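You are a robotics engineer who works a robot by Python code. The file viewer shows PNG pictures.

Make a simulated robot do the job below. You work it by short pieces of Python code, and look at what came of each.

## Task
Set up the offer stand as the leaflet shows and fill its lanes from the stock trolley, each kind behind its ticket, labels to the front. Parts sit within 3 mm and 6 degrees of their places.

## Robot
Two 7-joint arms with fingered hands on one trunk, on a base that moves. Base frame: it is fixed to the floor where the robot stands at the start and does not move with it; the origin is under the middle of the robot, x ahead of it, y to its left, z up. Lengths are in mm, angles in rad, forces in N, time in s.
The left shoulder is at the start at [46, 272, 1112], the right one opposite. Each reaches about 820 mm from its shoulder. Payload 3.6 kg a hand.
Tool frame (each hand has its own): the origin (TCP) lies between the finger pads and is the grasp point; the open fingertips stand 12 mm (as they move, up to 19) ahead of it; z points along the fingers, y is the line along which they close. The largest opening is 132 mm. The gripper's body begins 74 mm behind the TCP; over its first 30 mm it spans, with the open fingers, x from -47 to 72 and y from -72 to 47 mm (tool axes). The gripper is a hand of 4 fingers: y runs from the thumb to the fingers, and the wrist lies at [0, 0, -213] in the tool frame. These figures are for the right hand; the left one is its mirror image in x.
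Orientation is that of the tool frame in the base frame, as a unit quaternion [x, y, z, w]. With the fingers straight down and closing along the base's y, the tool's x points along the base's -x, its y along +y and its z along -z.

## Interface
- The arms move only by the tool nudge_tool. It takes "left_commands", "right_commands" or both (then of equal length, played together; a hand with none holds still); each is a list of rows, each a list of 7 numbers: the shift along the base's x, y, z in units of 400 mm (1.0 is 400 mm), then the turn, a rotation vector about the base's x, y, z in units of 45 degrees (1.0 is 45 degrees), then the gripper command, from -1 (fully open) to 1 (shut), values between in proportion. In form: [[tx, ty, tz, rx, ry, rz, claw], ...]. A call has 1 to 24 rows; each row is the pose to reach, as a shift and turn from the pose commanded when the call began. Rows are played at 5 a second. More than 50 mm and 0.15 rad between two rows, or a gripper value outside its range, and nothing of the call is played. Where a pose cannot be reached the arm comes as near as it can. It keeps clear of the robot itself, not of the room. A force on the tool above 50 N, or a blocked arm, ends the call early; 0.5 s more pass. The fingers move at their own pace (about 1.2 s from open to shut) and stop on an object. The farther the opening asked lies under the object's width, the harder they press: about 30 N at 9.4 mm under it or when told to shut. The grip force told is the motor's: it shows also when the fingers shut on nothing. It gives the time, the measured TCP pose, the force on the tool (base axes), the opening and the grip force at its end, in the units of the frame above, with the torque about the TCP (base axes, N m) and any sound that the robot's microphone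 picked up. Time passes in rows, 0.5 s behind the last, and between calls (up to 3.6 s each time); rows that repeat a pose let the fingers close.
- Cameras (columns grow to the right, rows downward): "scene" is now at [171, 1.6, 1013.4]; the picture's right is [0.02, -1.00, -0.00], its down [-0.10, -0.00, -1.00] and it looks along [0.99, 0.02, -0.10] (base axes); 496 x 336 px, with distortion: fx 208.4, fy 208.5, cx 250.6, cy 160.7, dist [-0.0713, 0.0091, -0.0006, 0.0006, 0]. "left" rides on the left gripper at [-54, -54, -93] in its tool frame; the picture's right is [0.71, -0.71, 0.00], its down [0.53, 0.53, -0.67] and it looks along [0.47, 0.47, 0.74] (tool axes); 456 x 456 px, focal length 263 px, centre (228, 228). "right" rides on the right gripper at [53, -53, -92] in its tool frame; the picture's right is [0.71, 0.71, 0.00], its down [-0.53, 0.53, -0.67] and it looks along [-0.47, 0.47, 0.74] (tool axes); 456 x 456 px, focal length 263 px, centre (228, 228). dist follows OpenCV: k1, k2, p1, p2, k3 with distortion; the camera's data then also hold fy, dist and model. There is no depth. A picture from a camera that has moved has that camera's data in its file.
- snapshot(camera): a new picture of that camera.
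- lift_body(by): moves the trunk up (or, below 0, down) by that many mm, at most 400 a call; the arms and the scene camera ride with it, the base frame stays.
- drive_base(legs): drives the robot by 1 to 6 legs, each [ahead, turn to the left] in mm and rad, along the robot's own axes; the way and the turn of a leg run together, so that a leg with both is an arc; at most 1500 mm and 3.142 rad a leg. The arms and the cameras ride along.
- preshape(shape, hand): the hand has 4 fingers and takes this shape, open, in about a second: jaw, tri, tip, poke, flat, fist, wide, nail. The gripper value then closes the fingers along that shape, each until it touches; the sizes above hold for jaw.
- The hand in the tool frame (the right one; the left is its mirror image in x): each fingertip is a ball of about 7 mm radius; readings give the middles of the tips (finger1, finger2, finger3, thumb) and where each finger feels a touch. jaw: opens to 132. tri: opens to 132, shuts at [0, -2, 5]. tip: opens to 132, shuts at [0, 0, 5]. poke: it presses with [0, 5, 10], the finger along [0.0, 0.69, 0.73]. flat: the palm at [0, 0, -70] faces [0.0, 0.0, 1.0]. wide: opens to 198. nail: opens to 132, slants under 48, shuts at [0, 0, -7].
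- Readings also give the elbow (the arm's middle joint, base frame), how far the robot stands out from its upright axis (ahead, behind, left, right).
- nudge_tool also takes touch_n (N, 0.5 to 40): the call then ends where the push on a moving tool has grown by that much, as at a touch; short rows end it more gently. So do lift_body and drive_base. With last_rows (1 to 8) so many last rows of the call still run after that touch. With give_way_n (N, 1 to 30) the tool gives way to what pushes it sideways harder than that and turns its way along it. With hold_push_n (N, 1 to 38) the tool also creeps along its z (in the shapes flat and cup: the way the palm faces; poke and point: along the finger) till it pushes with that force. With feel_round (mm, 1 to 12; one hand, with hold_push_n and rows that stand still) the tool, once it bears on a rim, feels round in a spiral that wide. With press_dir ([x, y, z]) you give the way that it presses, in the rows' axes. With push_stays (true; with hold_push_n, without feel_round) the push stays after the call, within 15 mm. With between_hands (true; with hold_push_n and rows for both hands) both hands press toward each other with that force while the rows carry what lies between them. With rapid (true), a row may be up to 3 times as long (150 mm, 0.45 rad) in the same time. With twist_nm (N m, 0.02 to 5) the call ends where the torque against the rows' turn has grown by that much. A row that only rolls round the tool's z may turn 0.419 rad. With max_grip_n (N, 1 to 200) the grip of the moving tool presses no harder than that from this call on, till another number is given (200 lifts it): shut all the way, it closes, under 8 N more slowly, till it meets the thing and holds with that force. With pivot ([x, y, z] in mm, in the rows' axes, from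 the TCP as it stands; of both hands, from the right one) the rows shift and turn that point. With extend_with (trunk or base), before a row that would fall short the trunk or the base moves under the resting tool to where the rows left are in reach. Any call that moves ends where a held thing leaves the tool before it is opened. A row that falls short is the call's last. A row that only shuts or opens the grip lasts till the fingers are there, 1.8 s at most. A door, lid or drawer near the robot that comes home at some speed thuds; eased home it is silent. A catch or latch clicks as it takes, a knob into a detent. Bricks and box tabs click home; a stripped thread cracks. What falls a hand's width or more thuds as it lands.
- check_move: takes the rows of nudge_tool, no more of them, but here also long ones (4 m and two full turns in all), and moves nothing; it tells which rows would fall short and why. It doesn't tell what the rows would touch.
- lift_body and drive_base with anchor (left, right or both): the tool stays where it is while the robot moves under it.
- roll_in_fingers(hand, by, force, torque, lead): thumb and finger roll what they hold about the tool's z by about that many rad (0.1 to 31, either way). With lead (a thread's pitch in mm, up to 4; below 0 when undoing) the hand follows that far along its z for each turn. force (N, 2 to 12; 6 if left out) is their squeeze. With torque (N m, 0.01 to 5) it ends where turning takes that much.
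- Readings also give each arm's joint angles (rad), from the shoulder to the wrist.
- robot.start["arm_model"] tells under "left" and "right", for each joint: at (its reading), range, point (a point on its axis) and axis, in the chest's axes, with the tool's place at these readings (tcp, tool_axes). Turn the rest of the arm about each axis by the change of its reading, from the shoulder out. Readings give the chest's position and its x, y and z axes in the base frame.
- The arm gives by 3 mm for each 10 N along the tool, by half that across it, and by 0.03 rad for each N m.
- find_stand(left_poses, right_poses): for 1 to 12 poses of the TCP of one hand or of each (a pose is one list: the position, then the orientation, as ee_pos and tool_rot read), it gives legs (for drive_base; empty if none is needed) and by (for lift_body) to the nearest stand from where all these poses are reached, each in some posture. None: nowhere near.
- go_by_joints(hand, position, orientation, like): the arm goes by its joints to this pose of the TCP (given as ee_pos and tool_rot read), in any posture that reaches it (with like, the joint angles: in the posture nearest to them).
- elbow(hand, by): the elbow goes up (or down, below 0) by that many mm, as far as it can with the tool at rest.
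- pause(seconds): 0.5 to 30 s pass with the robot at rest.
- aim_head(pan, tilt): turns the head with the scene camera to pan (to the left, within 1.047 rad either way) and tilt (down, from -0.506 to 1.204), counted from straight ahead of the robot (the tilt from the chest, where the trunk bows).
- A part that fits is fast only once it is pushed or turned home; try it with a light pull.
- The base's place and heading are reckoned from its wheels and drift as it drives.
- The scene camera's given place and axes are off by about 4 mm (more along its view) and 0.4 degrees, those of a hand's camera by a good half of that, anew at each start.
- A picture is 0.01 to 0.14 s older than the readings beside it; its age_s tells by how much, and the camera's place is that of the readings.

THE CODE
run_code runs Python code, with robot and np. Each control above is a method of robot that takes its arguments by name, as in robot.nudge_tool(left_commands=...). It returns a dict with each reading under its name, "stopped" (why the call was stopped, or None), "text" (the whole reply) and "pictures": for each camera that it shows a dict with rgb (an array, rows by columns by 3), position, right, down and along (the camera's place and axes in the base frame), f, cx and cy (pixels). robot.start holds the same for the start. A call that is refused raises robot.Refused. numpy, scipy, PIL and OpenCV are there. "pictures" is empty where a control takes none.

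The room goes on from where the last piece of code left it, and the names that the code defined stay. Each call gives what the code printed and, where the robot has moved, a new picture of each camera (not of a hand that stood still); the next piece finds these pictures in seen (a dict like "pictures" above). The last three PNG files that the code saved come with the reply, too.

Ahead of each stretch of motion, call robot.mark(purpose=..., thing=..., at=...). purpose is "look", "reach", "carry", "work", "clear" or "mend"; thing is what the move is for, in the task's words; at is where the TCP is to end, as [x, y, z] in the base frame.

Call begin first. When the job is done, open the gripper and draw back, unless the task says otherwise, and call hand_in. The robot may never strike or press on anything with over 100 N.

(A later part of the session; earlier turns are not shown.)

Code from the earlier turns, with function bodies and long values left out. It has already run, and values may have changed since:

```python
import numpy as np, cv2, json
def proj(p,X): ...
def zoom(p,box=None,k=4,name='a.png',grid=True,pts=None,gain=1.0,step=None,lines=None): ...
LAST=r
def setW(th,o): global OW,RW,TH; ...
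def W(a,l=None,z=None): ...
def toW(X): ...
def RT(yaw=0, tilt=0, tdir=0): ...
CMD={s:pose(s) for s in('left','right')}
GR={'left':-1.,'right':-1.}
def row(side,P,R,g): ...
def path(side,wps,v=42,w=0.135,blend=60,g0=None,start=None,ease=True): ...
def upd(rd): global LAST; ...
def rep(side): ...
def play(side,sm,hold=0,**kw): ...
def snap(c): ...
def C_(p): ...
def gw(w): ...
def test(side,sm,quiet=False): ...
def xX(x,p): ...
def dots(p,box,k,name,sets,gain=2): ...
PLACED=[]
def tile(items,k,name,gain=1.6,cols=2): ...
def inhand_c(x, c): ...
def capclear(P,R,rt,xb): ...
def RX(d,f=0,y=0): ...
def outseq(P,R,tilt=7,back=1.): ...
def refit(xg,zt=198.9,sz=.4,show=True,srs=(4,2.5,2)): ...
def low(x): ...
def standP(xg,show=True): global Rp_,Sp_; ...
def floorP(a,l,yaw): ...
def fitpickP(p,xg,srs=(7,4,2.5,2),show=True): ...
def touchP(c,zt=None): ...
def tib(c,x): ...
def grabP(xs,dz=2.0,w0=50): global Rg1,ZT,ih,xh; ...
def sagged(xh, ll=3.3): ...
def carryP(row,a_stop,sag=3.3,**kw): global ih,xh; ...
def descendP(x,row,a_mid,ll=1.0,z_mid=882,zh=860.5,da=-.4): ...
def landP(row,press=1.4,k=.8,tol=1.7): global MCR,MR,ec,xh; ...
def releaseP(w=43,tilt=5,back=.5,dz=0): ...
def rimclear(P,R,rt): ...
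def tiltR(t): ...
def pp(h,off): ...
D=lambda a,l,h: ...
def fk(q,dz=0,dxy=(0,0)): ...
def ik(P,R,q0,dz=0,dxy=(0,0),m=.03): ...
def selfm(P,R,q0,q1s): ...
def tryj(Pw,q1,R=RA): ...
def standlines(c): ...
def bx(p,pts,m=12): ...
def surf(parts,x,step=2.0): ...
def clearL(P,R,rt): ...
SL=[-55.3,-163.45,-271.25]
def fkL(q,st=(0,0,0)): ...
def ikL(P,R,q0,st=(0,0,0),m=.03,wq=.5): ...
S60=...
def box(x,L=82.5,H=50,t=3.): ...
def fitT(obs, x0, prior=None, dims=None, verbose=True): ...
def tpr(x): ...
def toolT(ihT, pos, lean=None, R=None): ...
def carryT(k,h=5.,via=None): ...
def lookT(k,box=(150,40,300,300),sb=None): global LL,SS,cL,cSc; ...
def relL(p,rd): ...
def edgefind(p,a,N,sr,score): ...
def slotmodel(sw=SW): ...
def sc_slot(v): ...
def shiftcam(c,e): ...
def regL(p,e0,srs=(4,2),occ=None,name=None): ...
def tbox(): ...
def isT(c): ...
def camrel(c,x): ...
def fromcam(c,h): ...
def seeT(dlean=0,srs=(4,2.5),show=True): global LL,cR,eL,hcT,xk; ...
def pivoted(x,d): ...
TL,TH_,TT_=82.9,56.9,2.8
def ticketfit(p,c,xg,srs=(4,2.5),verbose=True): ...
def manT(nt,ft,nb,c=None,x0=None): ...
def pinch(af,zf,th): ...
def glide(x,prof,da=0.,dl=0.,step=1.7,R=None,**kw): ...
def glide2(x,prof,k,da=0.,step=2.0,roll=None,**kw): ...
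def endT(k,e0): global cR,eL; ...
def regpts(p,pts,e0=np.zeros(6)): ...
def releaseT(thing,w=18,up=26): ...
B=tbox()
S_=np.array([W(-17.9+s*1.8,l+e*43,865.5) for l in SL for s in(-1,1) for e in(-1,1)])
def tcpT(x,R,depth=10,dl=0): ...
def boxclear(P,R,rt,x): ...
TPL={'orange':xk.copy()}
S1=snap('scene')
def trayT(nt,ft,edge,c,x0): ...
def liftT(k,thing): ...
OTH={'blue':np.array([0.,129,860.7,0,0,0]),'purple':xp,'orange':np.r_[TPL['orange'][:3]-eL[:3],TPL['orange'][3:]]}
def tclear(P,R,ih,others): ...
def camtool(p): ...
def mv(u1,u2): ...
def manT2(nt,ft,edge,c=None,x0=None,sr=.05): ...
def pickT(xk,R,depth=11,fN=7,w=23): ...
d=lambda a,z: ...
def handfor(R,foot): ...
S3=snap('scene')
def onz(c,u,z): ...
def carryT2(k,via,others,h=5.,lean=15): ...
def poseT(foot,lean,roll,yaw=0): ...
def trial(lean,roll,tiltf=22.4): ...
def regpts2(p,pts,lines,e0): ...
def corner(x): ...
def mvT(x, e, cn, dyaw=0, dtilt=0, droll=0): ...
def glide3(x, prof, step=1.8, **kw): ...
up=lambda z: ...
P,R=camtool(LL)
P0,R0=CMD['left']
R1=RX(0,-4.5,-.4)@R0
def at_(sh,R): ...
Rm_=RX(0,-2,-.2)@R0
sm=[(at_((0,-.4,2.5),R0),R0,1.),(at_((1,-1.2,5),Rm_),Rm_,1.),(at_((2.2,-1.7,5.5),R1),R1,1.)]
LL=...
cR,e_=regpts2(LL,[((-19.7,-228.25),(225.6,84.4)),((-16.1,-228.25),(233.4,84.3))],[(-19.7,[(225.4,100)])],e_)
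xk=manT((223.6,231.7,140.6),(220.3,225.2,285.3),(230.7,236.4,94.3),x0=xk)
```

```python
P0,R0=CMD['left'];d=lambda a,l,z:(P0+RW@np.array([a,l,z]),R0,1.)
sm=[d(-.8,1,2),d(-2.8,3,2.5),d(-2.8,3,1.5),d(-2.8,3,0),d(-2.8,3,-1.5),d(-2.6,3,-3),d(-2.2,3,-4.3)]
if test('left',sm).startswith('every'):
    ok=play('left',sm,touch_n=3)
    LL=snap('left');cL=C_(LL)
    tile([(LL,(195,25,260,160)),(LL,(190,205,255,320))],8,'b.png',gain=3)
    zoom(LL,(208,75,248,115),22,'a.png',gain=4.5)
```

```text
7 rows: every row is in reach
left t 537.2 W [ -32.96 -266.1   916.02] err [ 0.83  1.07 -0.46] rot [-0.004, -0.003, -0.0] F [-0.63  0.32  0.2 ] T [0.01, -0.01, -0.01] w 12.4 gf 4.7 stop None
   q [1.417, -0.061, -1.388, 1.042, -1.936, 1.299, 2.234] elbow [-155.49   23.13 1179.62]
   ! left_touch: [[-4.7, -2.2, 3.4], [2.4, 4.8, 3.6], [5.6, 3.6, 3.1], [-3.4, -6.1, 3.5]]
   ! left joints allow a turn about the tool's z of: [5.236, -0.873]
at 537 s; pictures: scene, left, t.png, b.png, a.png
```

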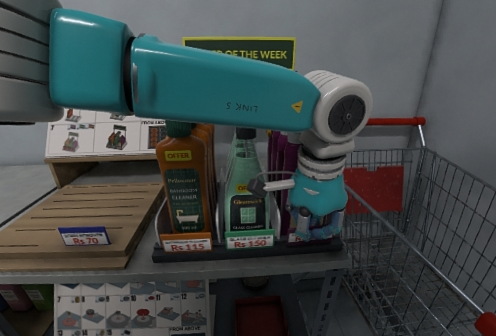

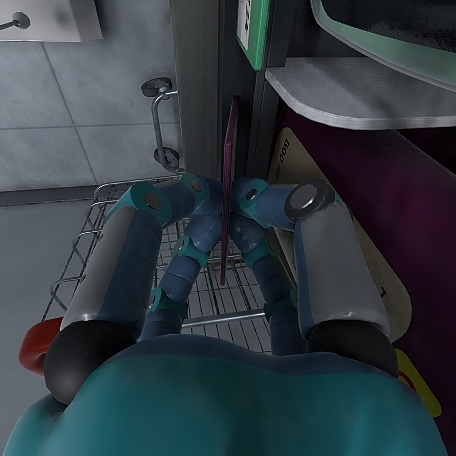

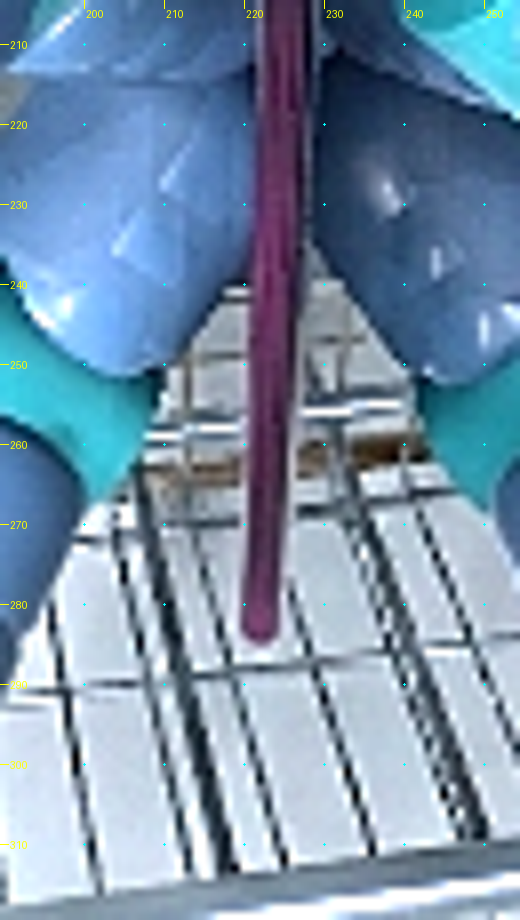

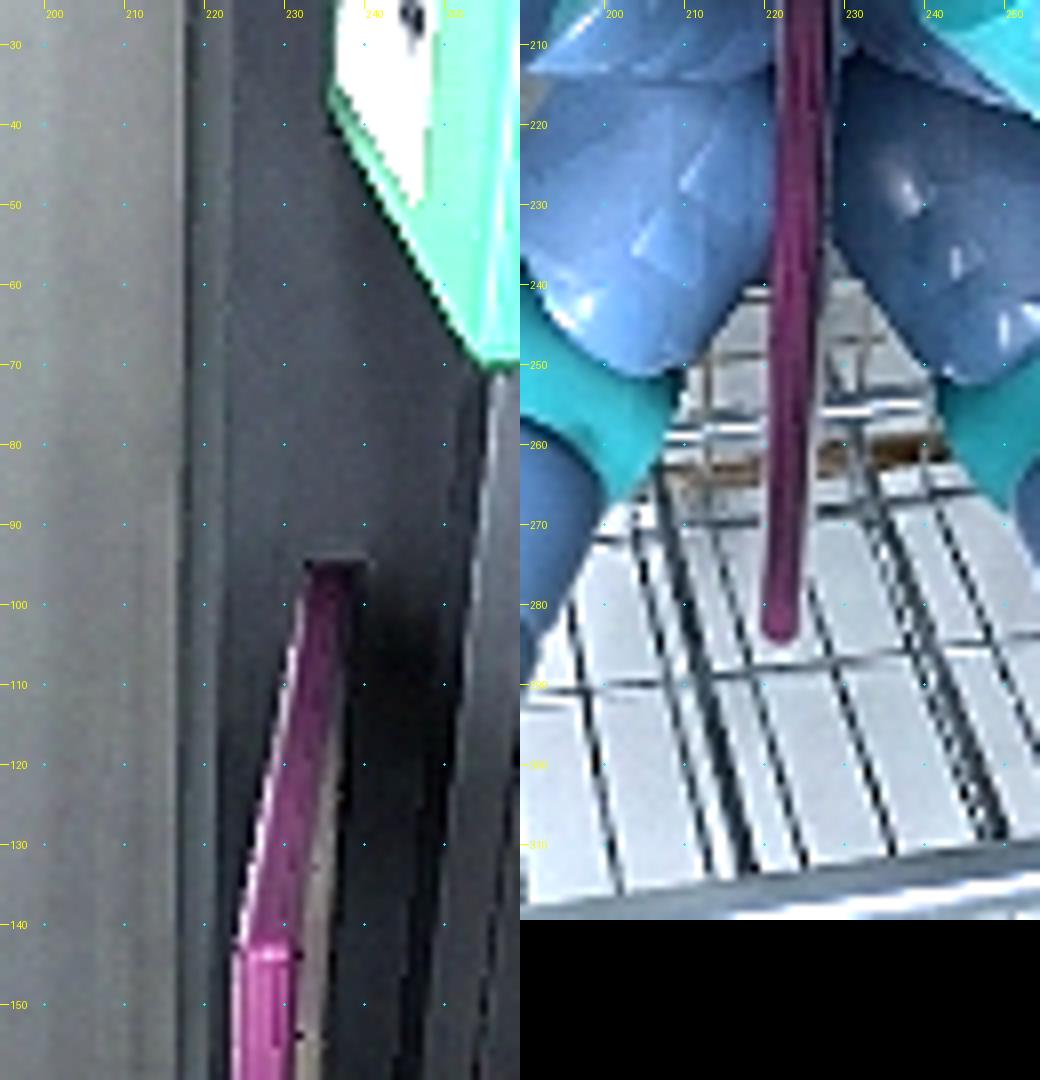

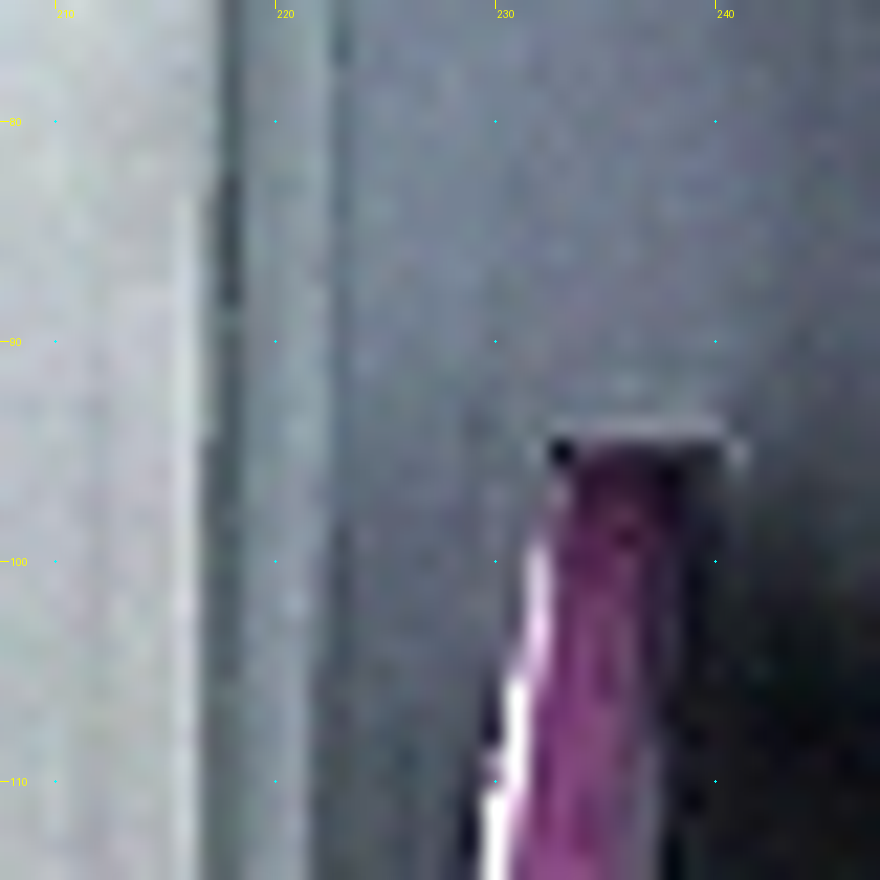

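```python
cR,e_=regpts2(LL,[((-19.7,-228.25),(232.5,94.5)),((-16.1,-228.25),(240.3,94.5))],[(-16.1,[(239.5,99)])],e_)
xk=manT((223.5,231.6,141.8),(219.5,224.5,285),(232.8,238.5,94.0),x0=xk)
print(np.array([toW(p) for p in xX(xk,B)]).round(1),corner(xk))
SS=snap('scene');cSc=C_(SS);u=proj(cSc,W(-17.9,SL[2],885)[None])[0].astype(int);dots(SS,(u[0]-45,u[1]-25,u[0]+45,u[1]+25),12,'b.png',[(proj(cSc,xX(xk,B)),'cyan'),(proj(cSc,S_),'yellow')],gain=2.8)
```

```text
reg [ 3.93  1.75 -3.37  1.29 -0.21  1.34] [ 0.4  0.1 -0.7 -0.2  0.3]
ticket [ -17.38 -271.25  863.18] rot(deg) [ -4.15 -14.39   0.08] [] sd [0.26 0.31 0.38] [0.2  0.26 0.19] res [-0.  -0.5 -0.   0.5  0.  -0.3  0.   0.4  0.1 -0.3 -0.2  0.3]
[[ -19.1 -312.6  865.8]
 [ -33.2 -308.5  920.8]
 [ -18.4 -229.9  859.9]
 [ -32.6 -225.9  914.8]
 [ -16.3 -312.6  866.5]
 [ -30.5 -308.5  921.5]
 [ -15.7 -229.9  860.6]
 [ -29.8 -225.8  915.5]] [ -17.07 -229.91  860.21]
at 537 s; pictures: b.png
```

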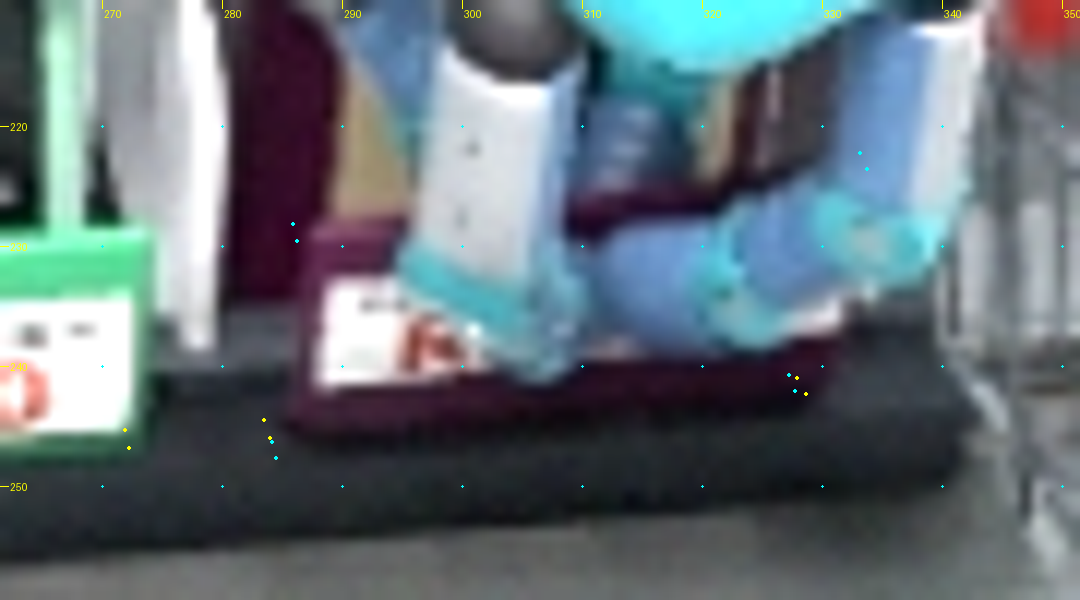

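```python
sm=glide3(xk,[(-17.4,-230,858.3,9.5,-4,3.5),(-17.6,-230,855.5,5.2,-3.8,7),(-17.8,-230,852.8,2.8,-3.2,9),(-17.8,-230,851,2.3,0,9)],step=2.0)
err=camtool(LL)[0]-CMD['left'][0];print([clearL(p+err+RW@e_[:3],r,13.5) for p,r,_ in sm]);print(clearL(sm[-1][0]+err+RW@e_[:3],sm[-1][1],18.5))
t=test('left',sm+[(sm[-1][0]+[0,0,28],sm[-1][1],1.)])
```

```text
lean0 14.4 roll0 -4.1 [[-32.2, -267.2, 915.9], [-30.5, -267.3, 915.3], [-29.2, -267.4, 914.3], [-27.8, -267.4, 913.2], [-26.7, -267.6, 911.8], [-25.9, -267.9, 910.2], [-25.5, -268.6, 908.7], [-25.3, -269.7, 907.2], [-25.2, -270.7, 905.7]] [ 0.33 -0.07 -0.94]
[(4.0, 7.0), (3.6, 7.9), (3.4, 8.7), (3.2, 9.5), (3.1, 10.2), (3.1, 10.9), (3.0, 11.0), (2.9, 10.9), (2.8, 10.6)]
(0.1, 10.6)
10 rows: every row is in reach
at 537 s; pictures: scene
```

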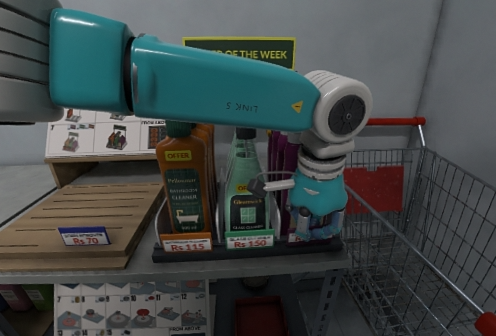

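```python
sm=glide3(xk,[(-17.4,-230,858.3,9.8,-4,3.5),(-17.6,-230,855.5,5.8,-3.8,7),(-17.8,-230,852.8,3.6,-3.2,9),(-17.8,-230,851,3.2,0,9)],step=2.0)
if test('left',sm).startswith('every'):
    robot.mark(purpose="carry",thing="purple ticket",at=sm[-1][0].tolist())
    ok=play('left',sm,touch_n=4)
    LL=snap('left');cL=C_(LL)
    tile([(LL,(185,25,260,160)),(LL,(190,205,255,320))],8,'b.png',gain=3)
    zoom(LL,(195,75,235,115),22,'a.png',gain=4.5)
```

```text
lean0 14.4 roll0 -4.1 [[-32.0, -267.2, 915.8], [-30.4, -267.3, 915.0], [-28.9, -267.4, 913.7], [-27.6, -267.5, 912.4], [-26.7, -267.8, 910.6], [-26.2, -268.5, 909.0], [-26.1, -269.6, 907.3], [-25.9, -270.7, 905.7]] [ 0.33 -0.07 -0.94]
8 rows: every row is in reach
left t 539.7 W [ -25.39 -270.61  905.72] err [0. 0. 0.] rot [0.0, 0.0, 0.0] F [-2.53  0.63  1.1 ] T [0.04, 0.12, 0.02] w 13.6 gf 7.2 stop stopped in row 8 (left hand): the force on the tool changed by as much as was asked; the commanded pose now lies on the row's line, as far along as the tool got
   q [1.419, -0.07, -1.468, 1.096, -2.077, 1.25, 2.356] elbow [-158.53   20.34 1174.32]
   ! left_touch: [[-7.6, -4.6, 9.9], [3.6, 7.3, 9.7], [6.9, 2.9, 2.5], [-3.1, -6.8, 2.0]]
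   ! left joints allow a turn about the tool's z of: [1.745, -0.698]
   ! stopped in row 8 (left hand): the force on the tool changed by as much as was asked; the commanded pose now lies on the row's line, as far along as the tool got
at 540 s; pictures: scene, left, t.png, b.png, a.png
```

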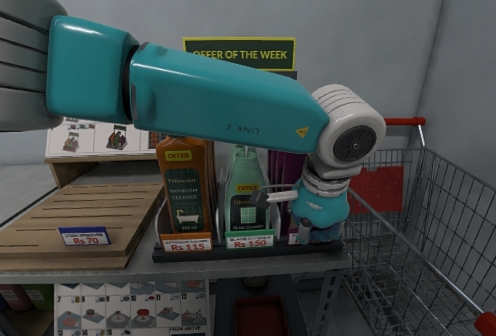

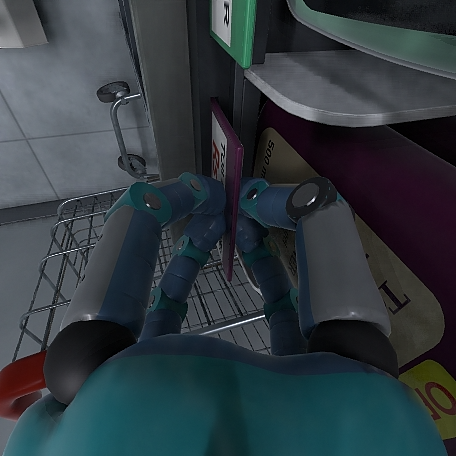

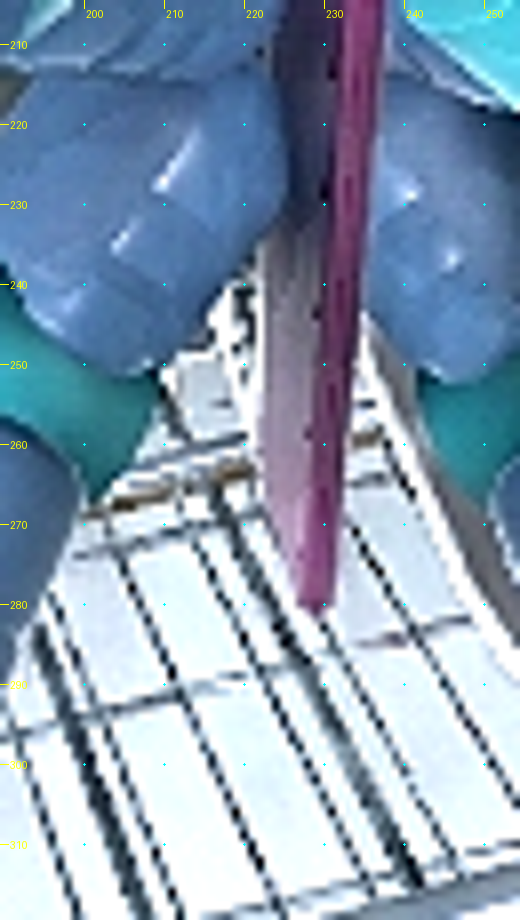

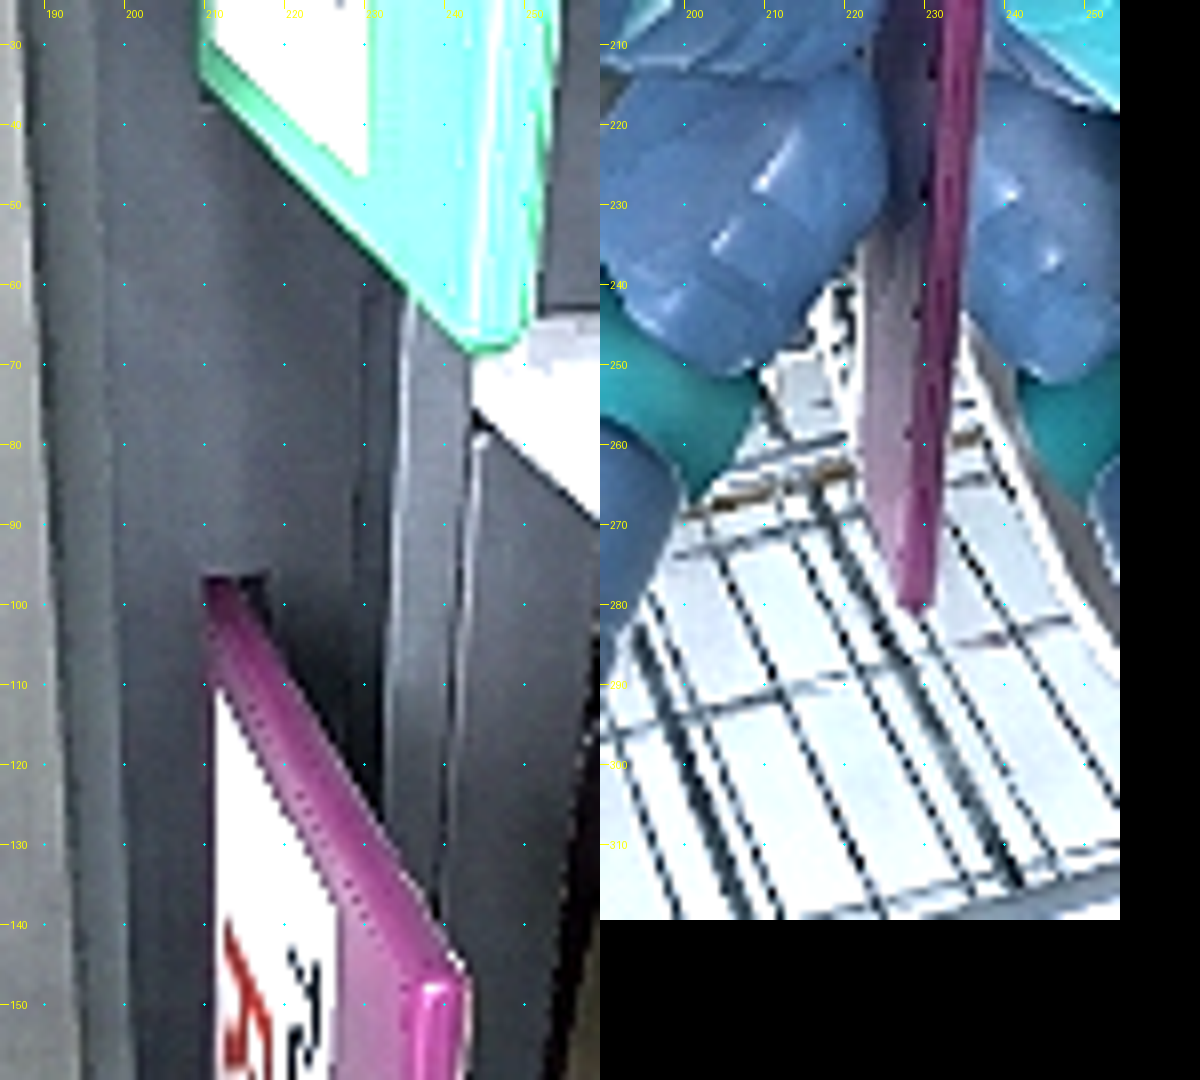

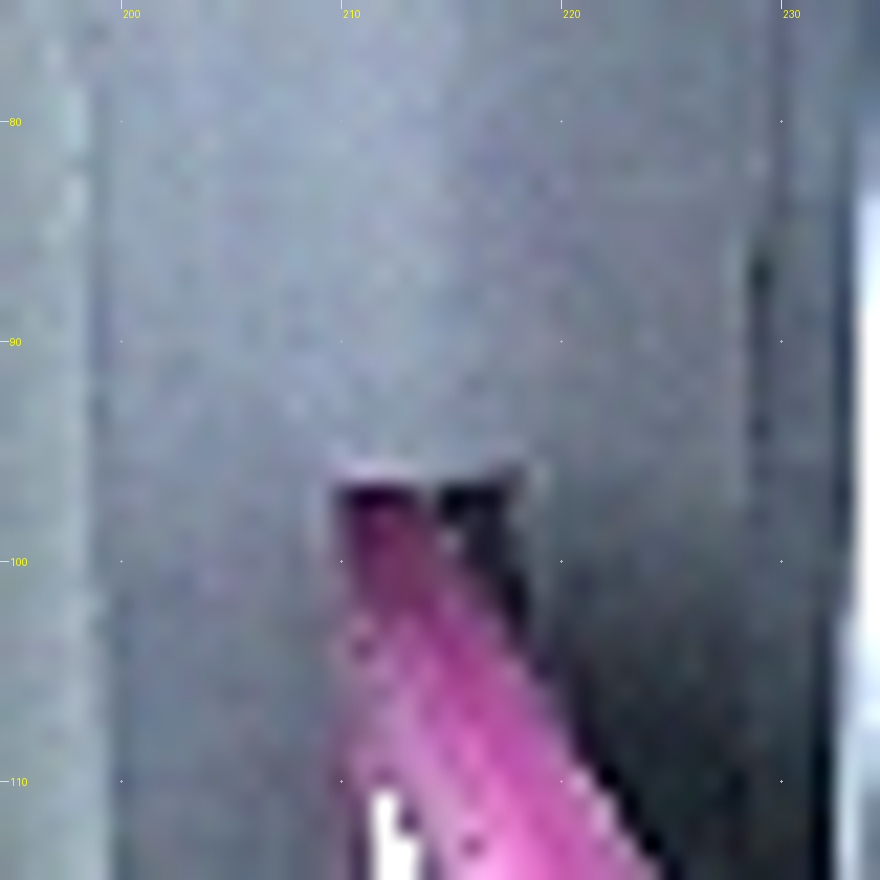

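```python
cR,e_=regpts2(LL,[((-19.7,-206.45),(209.6,37)),((-19.7,-228.25),(209.8,96.5)),((-16.1,-228.25),(218,96.2))],[(-16.1,[(218,101)])],e_)
xk=manT2((235,243.4,145.7),(226.2,231.3,281.3),[(214.3,97.5),(224,116),(238,139)],x0=np.array([-17.9,SL[2],853,0,0,0.]))
print(np.array([toW(p) for p in xX(xk,B)]).round(1))
P,R=camtool(LL);print(toW(P),[clearL(P+RW@(e_[:3]+[da,0,dz]),R,18.2) for da,dz in((0,0),(-1,0),(-2,0),(-2,10),(-4,27))])
xh=np.r_[xk[:3]-e_[:3],xk[3:]];print([boxclear(P+RW@np.array([da,0,dz]),R,18.2,xh) for da,dz in((0,0),(-1,0),(-2,0),(-1,5),(-2,10),(-2,18),(-4,27))])
SS=snap('scene');cSc=C_(SS);u=proj(cSc,W(-17.9,SL[2],885)[None])[0].astype(int);dots(SS,(u[0]-55,u[1]-25,u[0]+45,u[1]+25),11,'b.png',[(proj(cSc,xX(xk,B)),'cyan'),(proj(cSc,S_),'yellow')],gain=2.8)
```

```text
reg [ 3.75  1.82 -3.9   1.43 -0.03  1.42] [-0.   0.2  0.7  0.2 -0.2 -0.5 -0.4]
ticket [ -17.87 -271.65  851.38] rot(deg) [-0.63 -3.99 -0.28] [] sd [0.49 1.07 0.72] [0.5  0.35 0.3 ] res [-0.1  1.  -1.1 -0.2  0.2  0.8 -0.3 -0.8 -0.9  1.2  1.1  0.  -0. ]
[[ -19.5 -313.1  851.7]
 [ -23.4 -312.5  908.5]
 [ -19.  -230.2  850.8]
 [ -23.  -229.6  907.6]
 [ -16.7 -313.1  851.9]
 [ -20.6 -312.5  908.7]
 [ -16.2 -230.2  851. ]
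 [ -20.2 -229.6  907.8]]
[ -26.   -271.07  906.38] [(2.2, 12.0), (3.2, 13.0), (4.2, 14.0), (4.2, 14.7), (6.2, 19.3)]
[3.4, 2.5, 1.5, 2.9, 2.9, 6.0, 12.4]
at 540 s; pictures: b.png
```

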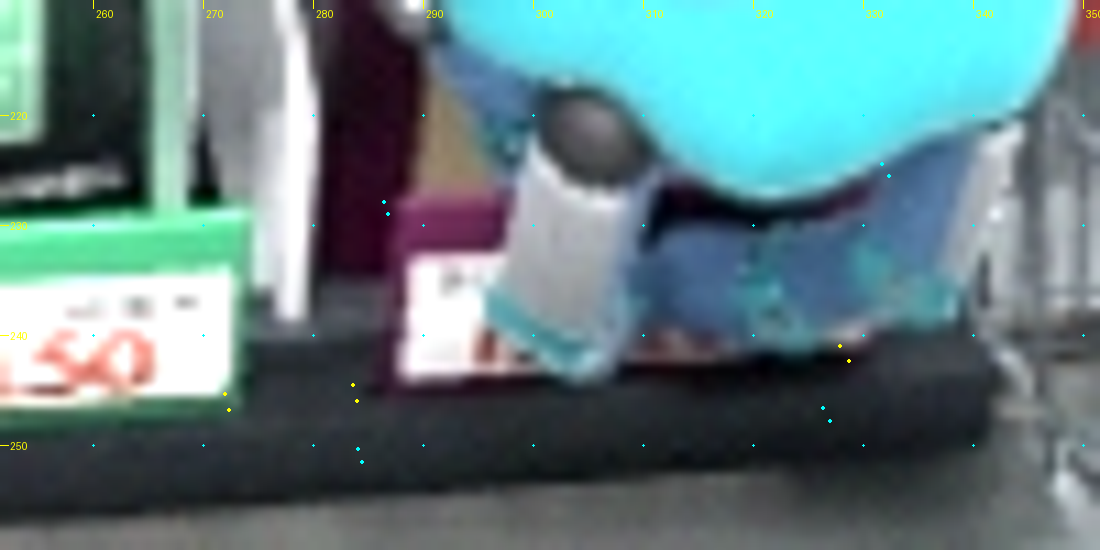

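```python
TPL['purple']=xk.copy();eL=e_.copy()
P,R=CMD['left'];d=lambda a,z:P+RW@np.array([a,0,z]);g=gw(23)
smR=[(d(-1.2,0),R,g)]*2+[(d(-1.2,3),R,g),(d(-1.8,12),R,g),(d(-4,27),R,g)]
if test('left',smR).startswith('every'):
    robot.mark(purpose="clear",thing="purple ticket",at=smR[-1][0].tolist())
    ok=play('left',smR[:2])
    free=ok and 'left_touch' not in LAST['text'] and LAST['left_grip_width']>20
    print('free',free)
    if free: ok=play('left',smR[2:])
    L3=snap('left');tile([(L3,(180,5,255,135)),(L3,(190,195,260,320))],8,'b.png',gain=2.8)
```

```text
5 rows: every row is in reach
left t 540.6 W [ -25.39 -269.34  905.32] err [ 1.2   1.26 -0.4 ] rot [-0.001, -0.011, -0.002] F [ 0.41 -0.35 -0.4 ] T [-0.0, -0.01, -0.01] w 21.3 gf 0.1 stop None
   q [1.421, -0.068, -1.47, 1.101, -2.084, 1.25, 2.363] elbow [-158.53   20.34 1174.32]
   ! left joints allow a turn about the tool's z of: [1.745, -0.698]
free True
left t 541.6 W [ -29.72 -270.33  932.32] err [-0.33  0.28 -0.4 ] rot [0.0, -0.012, -0.002] F [ 0.48 -0.47  0.  ] T [0.02, 0.03, 0.0] w 23.1 gf 0.1 stop None
   q [1.461, -0.038, -1.436, 1.166, -2.061, 1.299, 2.382] elbow [-152.3    24.5  1194.72]
   ! left joints allow a turn about the tool's z of: [2.793, -0.698]
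at 542 s; pictures: scene, left, t.png, b.png
```

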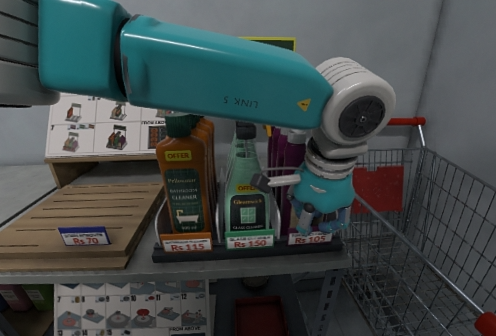

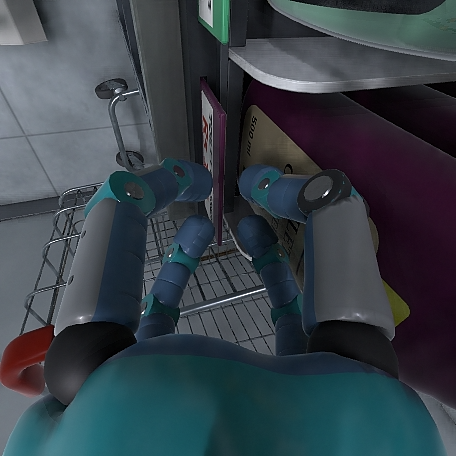

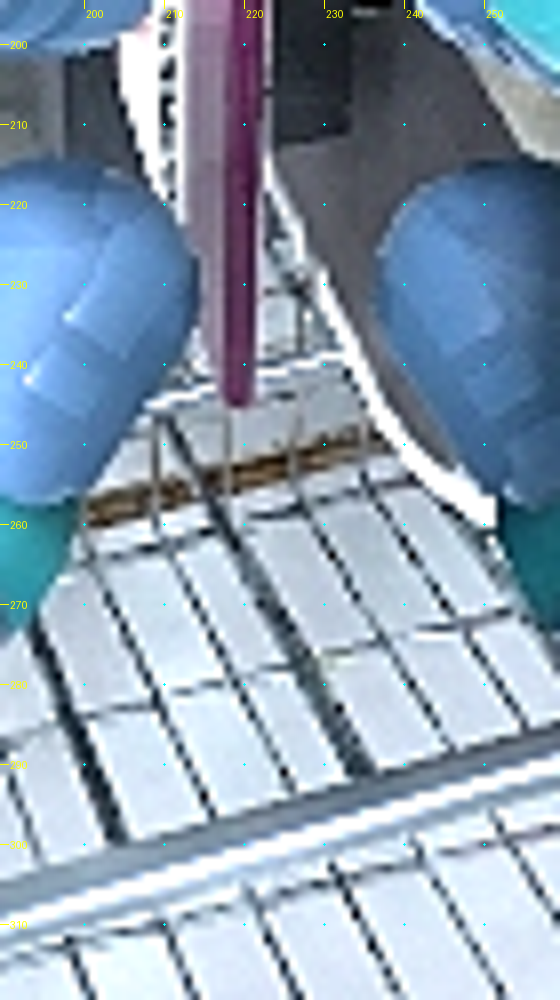

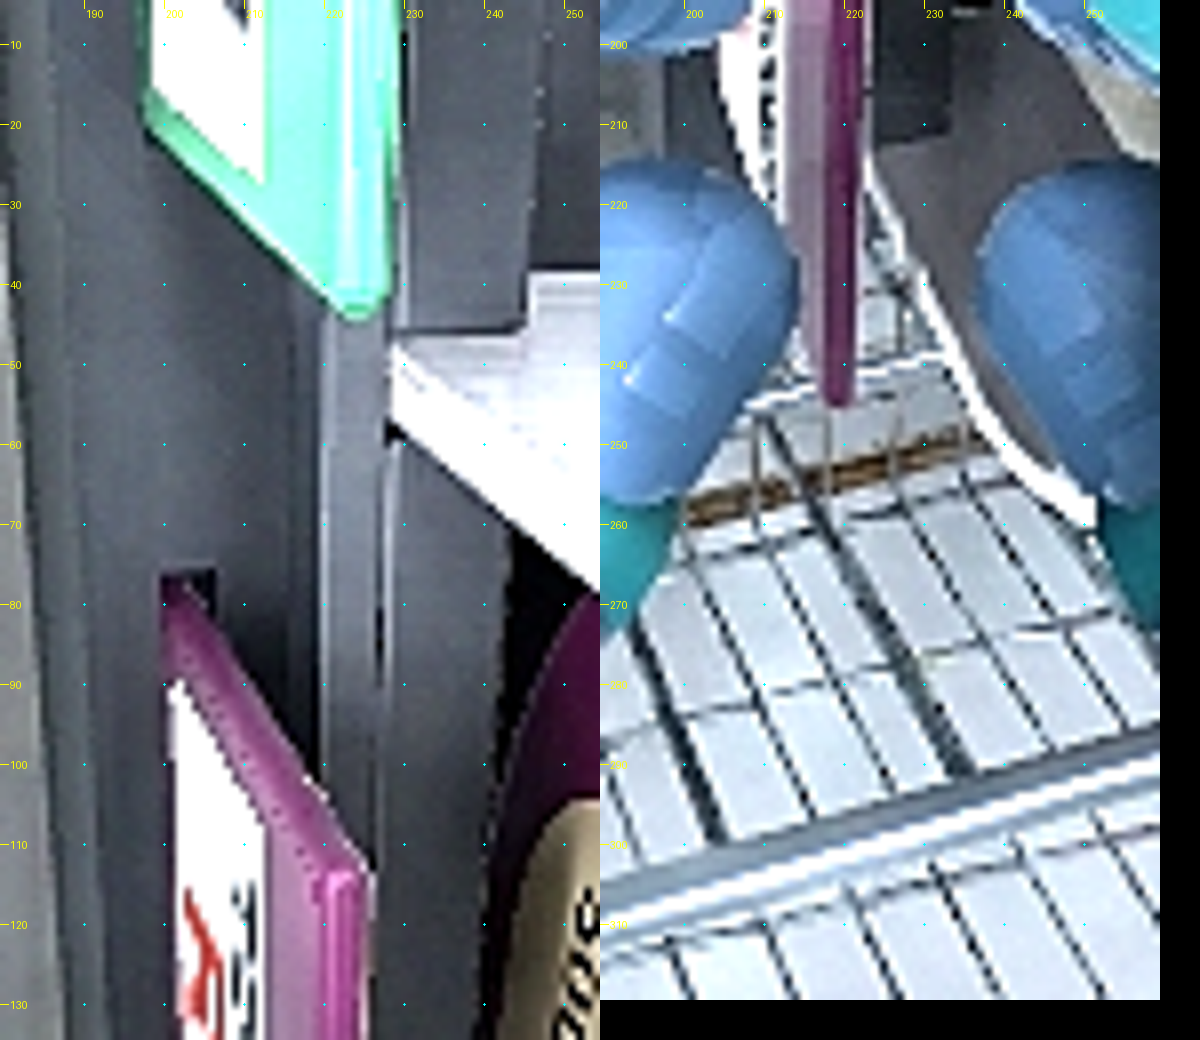

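```python
c3,e3=regpts2(L3,[((-19.7,-206.45),(197.6,22.7)),((-19.7,-228.25),(199.4,75.7)),((-16.1,-228.25),(206.5,75.4))],[(-16.1,[(206.6,81)])],eL)
TPL['purple']=manT2((219,225.9,112.7),(216.8,221.4,245.4),[(203.5,77.8),(212,91.5),(222,108)],c=c3,x0=np.array([-17.9,SL[2],853,0,0,0.]),sr=.01)
OTH['purple']=np.r_[TPL['purple'][:3]-eL[:3],TPL['purple'][3:]]
P,R=CMD['left'];R2=RT(225,19.5,0)
sm=path('left',[(W(-62,-225,972),R,gw(30)),(W(-130,-40,1030),R2,gw(110)),(W(-150,190,1070),R2,-1.)],v=[28,42,42],blend=[30,60])
rt=lambda g:(1-g)*33+7
c1_=[min(clearL(p+RW@eL[:3],r,rt(g))) for p,r,g in sm];c2_=[min(boxclear(p,r,rt(g),o) for o in OTH.values()) for p,r,g in sm];print(c1_,c2_,sep='\n');t=test('left',sm)
if t.startswith('every') and min(c1_)>6 and min(c2_)>10:
    robot.mark(purpose="clear",thing="offer stand",at=sm[-1][0].tolist())
    gs=np.linspace(GR['right'],-1,len(sm))
    rd=robot.nudge_tool(left_commands=[row('left',*x) for x in sm],right_commands=[[0,0,0,0,0,0,float(g)] for g in gs],max_grip_n=200);upd(rd)
    CMD['left']=sm[-1][:2];GR['left']=GR['right']=-1.;rep('left');rep('right')
SF=snap('scene');zoom(SF,(140,25,355,275),5,'a.png',gain=1.6,grid=False)
```

```text
reg [ 3.2   1.46 -3.8   1.26  0.27  0.51] [ 0.3 -0.2  0.4  0.3 -0.3  0.  -0.4]
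ticket [ -18.02 -271.08  852.7 ] rot(deg) [-0.24 -3.97 -0.08] [] sd [0.43 0.78 0.71] [0.41 0.38 0.27] res [-0.2  0.7 -0.6 -0.1  0.3  0.6 -0.2 -0.7 -0.   0.2  0.9 -0.   0. ]
[11.3, 23.6, 36.8, 50.3, 61.3, 65.6, 75.2, 81.4, 86.3, 96.1, 115.6, 142.4, 173.9, 190.7]
[20.0, 37.1, 53.2, 71.3, 87.5, 103.3, 119.6, 132.7, 143.4, 152.2, 164.2, 171.9, 179.6, 183.4]
14 rows: left hand would fall short: row 11, 12, 13, 14 (row 11: joint 4, 6 at its end (1 is at the shoulder); short by 32.0 mm and 0.0 rad; another posture of the arm reaches the last pose; with extend_with the robot looks for a place from which the rows are in reach)
at 542 s; pictures: scene, a.png
```

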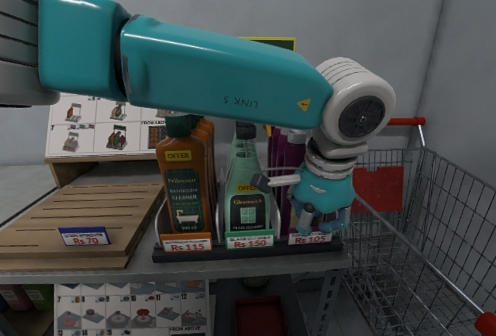

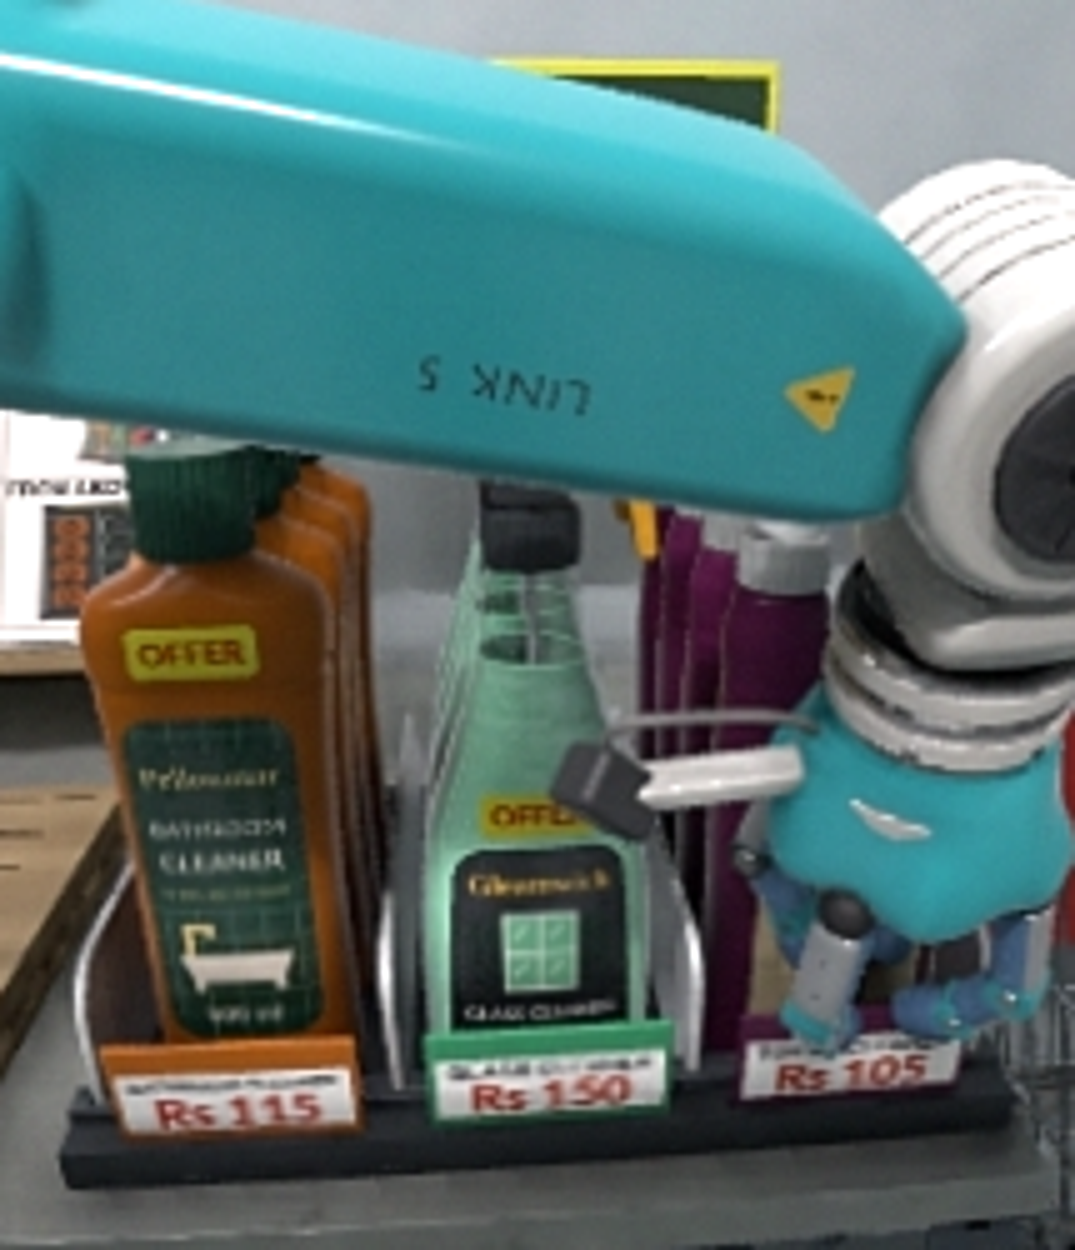

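```python
for mid,end in(((-105,-40,1005),(-90,190,1020)),((-90,-40,995),(-70,190,1005)),((-80,-40,985),(-55,200,995))):
    sm=path('left',[(W(-62,-225,968),R,gw(30)),(W(*mid),R2,gw(100)),(W(*end),R2,-1.)],v=[28,42,42],blend=[30,60])
    c1_=[min(clearL(p+RW@eL[:3],r,rt(g))) for p,r,g in sm];c2_=[min(boxclear(p,r,rt(g),o) for o in OTH.values()) for p,r,g in sm];print(c1_,c2_,sep='\n');t=test('left',sm)
    if t.startswith('every'): break
if t.startswith('every') and min(c1_)>6 and min(c2_)>10:
    robot.mark(purpose="clear",thing="offer stand",at=sm[-1][0].tolist())
    gs=np.linspace(GR['right'],-1,len(sm))
    rd=robot.nudge_tool(left_commands=[row('left',*x) for x in sm],right_commands=[[0,0,0,0,0,0,float(g)] for g in gs]);upd(rd)
    CMD['left']=sm[-1][:2];GR['left']=GR['right']=-1.;rep('left');rep('right')
SF=snap('scene');zoom(SF,(140,25,355,275),5,'a.png',gain=1.6,grid=False)
```

```text
[11.2, 23.5, 35.7, 45.1, 51.0, 52.7, 57.6, 57.0, 55.5, 60.6, 79.1, 106.6, 138.7, 155.6]
[19.2, 34.6, 48.6, 61.9, 72.5, 82.7, 93.1, 100.0, 104.1, 107.9, 109.6, 111.2, 112.8, 113.7]
14 rows: every row is in reach
left t 544.8 W [ -89.54  191.64 1020.02] err [0.46 1.64 0.02] rot [-0.001, -0.006, -0.002] F [ 0.95 -0.31 -0.6 ] T [-0.01, 0.0, -0.03] w 131.7 gf 0.1 stop None
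   q [1.239, 1.539, -1.391, 2.382, -1.96, 1.145, 2.026] elbow [-309.92  427.86 1305.92]
   ! left joints allow a turn about the tool's z of: [5.061, -1.047]
   ! right joints allow a turn about the tool's z of: [2.967, -2.967]
right t 544.8 W [-142.52 -472.09 1127.82] err [-0.03  0.22 -1.8 ] rot [-0.0, -0.0, 0.002] F [ 0.38 -0.44  0.5 ] T [-0.01, 0.03, 0.02] w 131.9 gf 0.1 stop None
   q [1.25, 1.581, -0.956, 2.258, 1.855, -1.602, 0.035] elbow [-325.47 -697.06 1321.52]
   ! left joints allow a turn about the tool's z of: [5.061, -1.047]
   ! right joints allow a turn about the tool's z of: [2.967, -2.967]
at 545 s; pictures: scene, right, left, a.png
```

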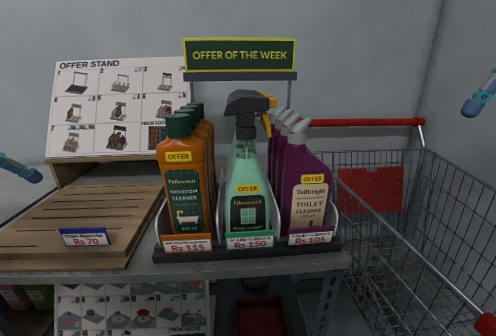

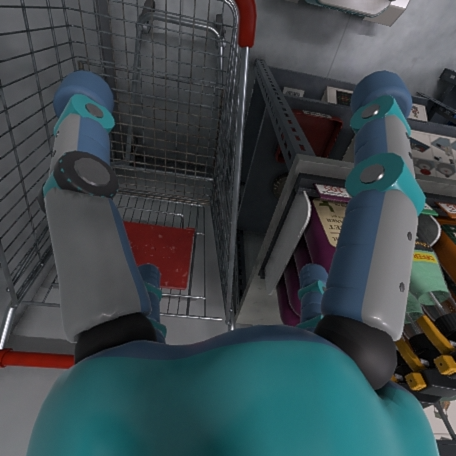

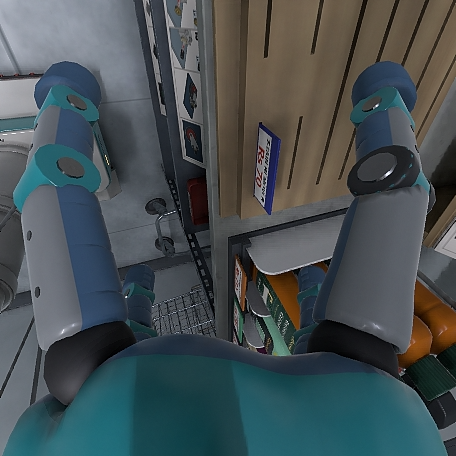

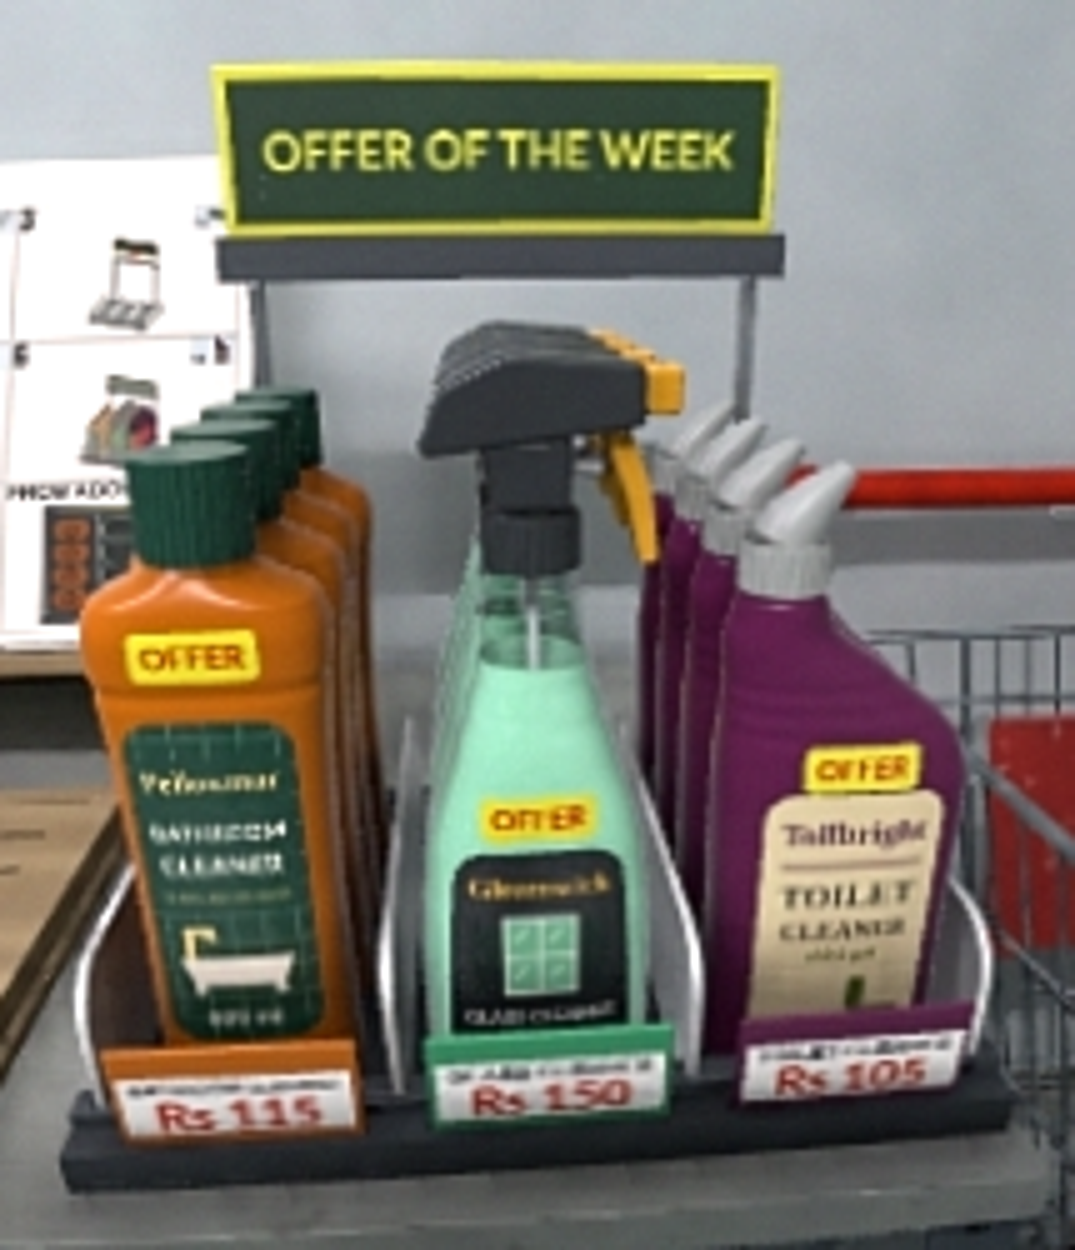

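```python
import cv2
def shift(a,b,box):
    x0,y0,x1,y1=box;A=a['rgb'].astype(np.float32).mean(2);Bm=b['rgb'].astype(np.float32).mean(2)
    w=np.array([[1,0,x0],[0,1,y0]],np.float32)
    cc,w=cv2.findTransformECC(A[y0:y1,x0:x1].copy(),Bm,w,cv2.MOTION_TRANSLATION,(3,100,1e-5),None,1)
    return np.round(w[:,2]-[x0,y0],2).tolist(),round(cc,3)
bx={'sign':(200,35,300,84),'green':(224,86,280,228),'purple':(279,105,338,224),'ledge':(280,248,346,258),'orange':(154,100,216,230)}
for nm,S in(('t489',S1),('t518',S3)):
    print(nm,{k:shift(S,SF,b) for k,b in bx.items() if not(nm=='t489' and k=='orange')})
for k,v in TPL.items(): print(k,v[:3].round(1),np.degrees(v[3:]).round(1))
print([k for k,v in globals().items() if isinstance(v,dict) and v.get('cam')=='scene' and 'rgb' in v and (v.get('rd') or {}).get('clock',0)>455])
print(PLACED if len(str(PLACED))<2500 else len(PLACED))
cF=C_(SF);print([n for n in ('showall','outline','hulls','sil','overlay') if n in globals()])
```

```text
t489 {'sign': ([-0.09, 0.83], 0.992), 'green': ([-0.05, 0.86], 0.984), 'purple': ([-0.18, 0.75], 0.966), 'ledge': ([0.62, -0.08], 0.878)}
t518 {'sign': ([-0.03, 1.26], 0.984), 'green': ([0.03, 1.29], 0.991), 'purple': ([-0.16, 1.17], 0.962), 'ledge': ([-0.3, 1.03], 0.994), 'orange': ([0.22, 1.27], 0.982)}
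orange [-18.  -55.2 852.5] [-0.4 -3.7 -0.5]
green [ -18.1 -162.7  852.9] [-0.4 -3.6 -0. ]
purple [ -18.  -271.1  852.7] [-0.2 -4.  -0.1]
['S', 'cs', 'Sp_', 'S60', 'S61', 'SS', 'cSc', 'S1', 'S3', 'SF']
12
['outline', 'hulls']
at 545 s; pictures: none, as the robot has not moved
```

```python
for nm in('S','cs','Sp_','S60','S61'):
    S=globals()[nm];print(nm,S['rd']['clock'],S['rd'].get('head pan, tilt'),S['rd'].get('robot x, y, heading'))
    try: print({k:shift(S,SF,b) for k,b in bx.items()})
    except Exception as e: print('no match')
tile([(S60,(130,20,360,280)),(SF,(130,20,360,280))],3,'b.png',gain=1.5)
```

```text
S 518.0 [-0.082, 0.38] [341.5, -583.2, 0.32]
{'sign': ([-0.03, 1.26], 0.984), 'green': ([0.03, 1.29], 0.991), 'purple': ([-0.16, 1.17], 0.962), 'ledge': ([-0.3, 1.03], 0.994), 'orange': ([0.22, 1.27], 0.982)}
cs 467.3 [-0.082, 0.38] [341.6, -583.1, 0.32]
{'sign': ([-0.08, 1.63], 0.979), 'green': ([-0.04, 1.76], 0.98), 'purple': ([-0.24, 1.62], 0.956), 'ledge': ([-0.64, 1.49], 0.989), 'orange': ([0.19, 1.69], 0.956)}
Sp_ 456.2 [-0.082, 0.38] [476.9, -538.8, 0.321]
no match
S60 460.0 [-0.082, 0.38] [341.3, -583.2, 0.318]
{'sign': ([0.31, 0.75], 0.981), 'green': ([0.28, 0.53], 0.98), 'purple': ([0.13, 0.47], 0.966), 'ledge': ([0.32, 0.25], 0.98), 'orange': ([0.45, 0.47], 0.959)}
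S61 467.3 [-0.082, 0.38] [341.6, -583.1, 0.32]
{'sign': ([-0.08, 1.63], 0.979), 'green': ([-0.04, 1.76], 0.98), 'purple': ([-0.24, 1.62], 0.956), 'ledge': ([-0.64, 1.49], 0.989), 'orange': ([0.19, 1.69], 0.956)}
at 545 s; pictures: t.png, b.png
```

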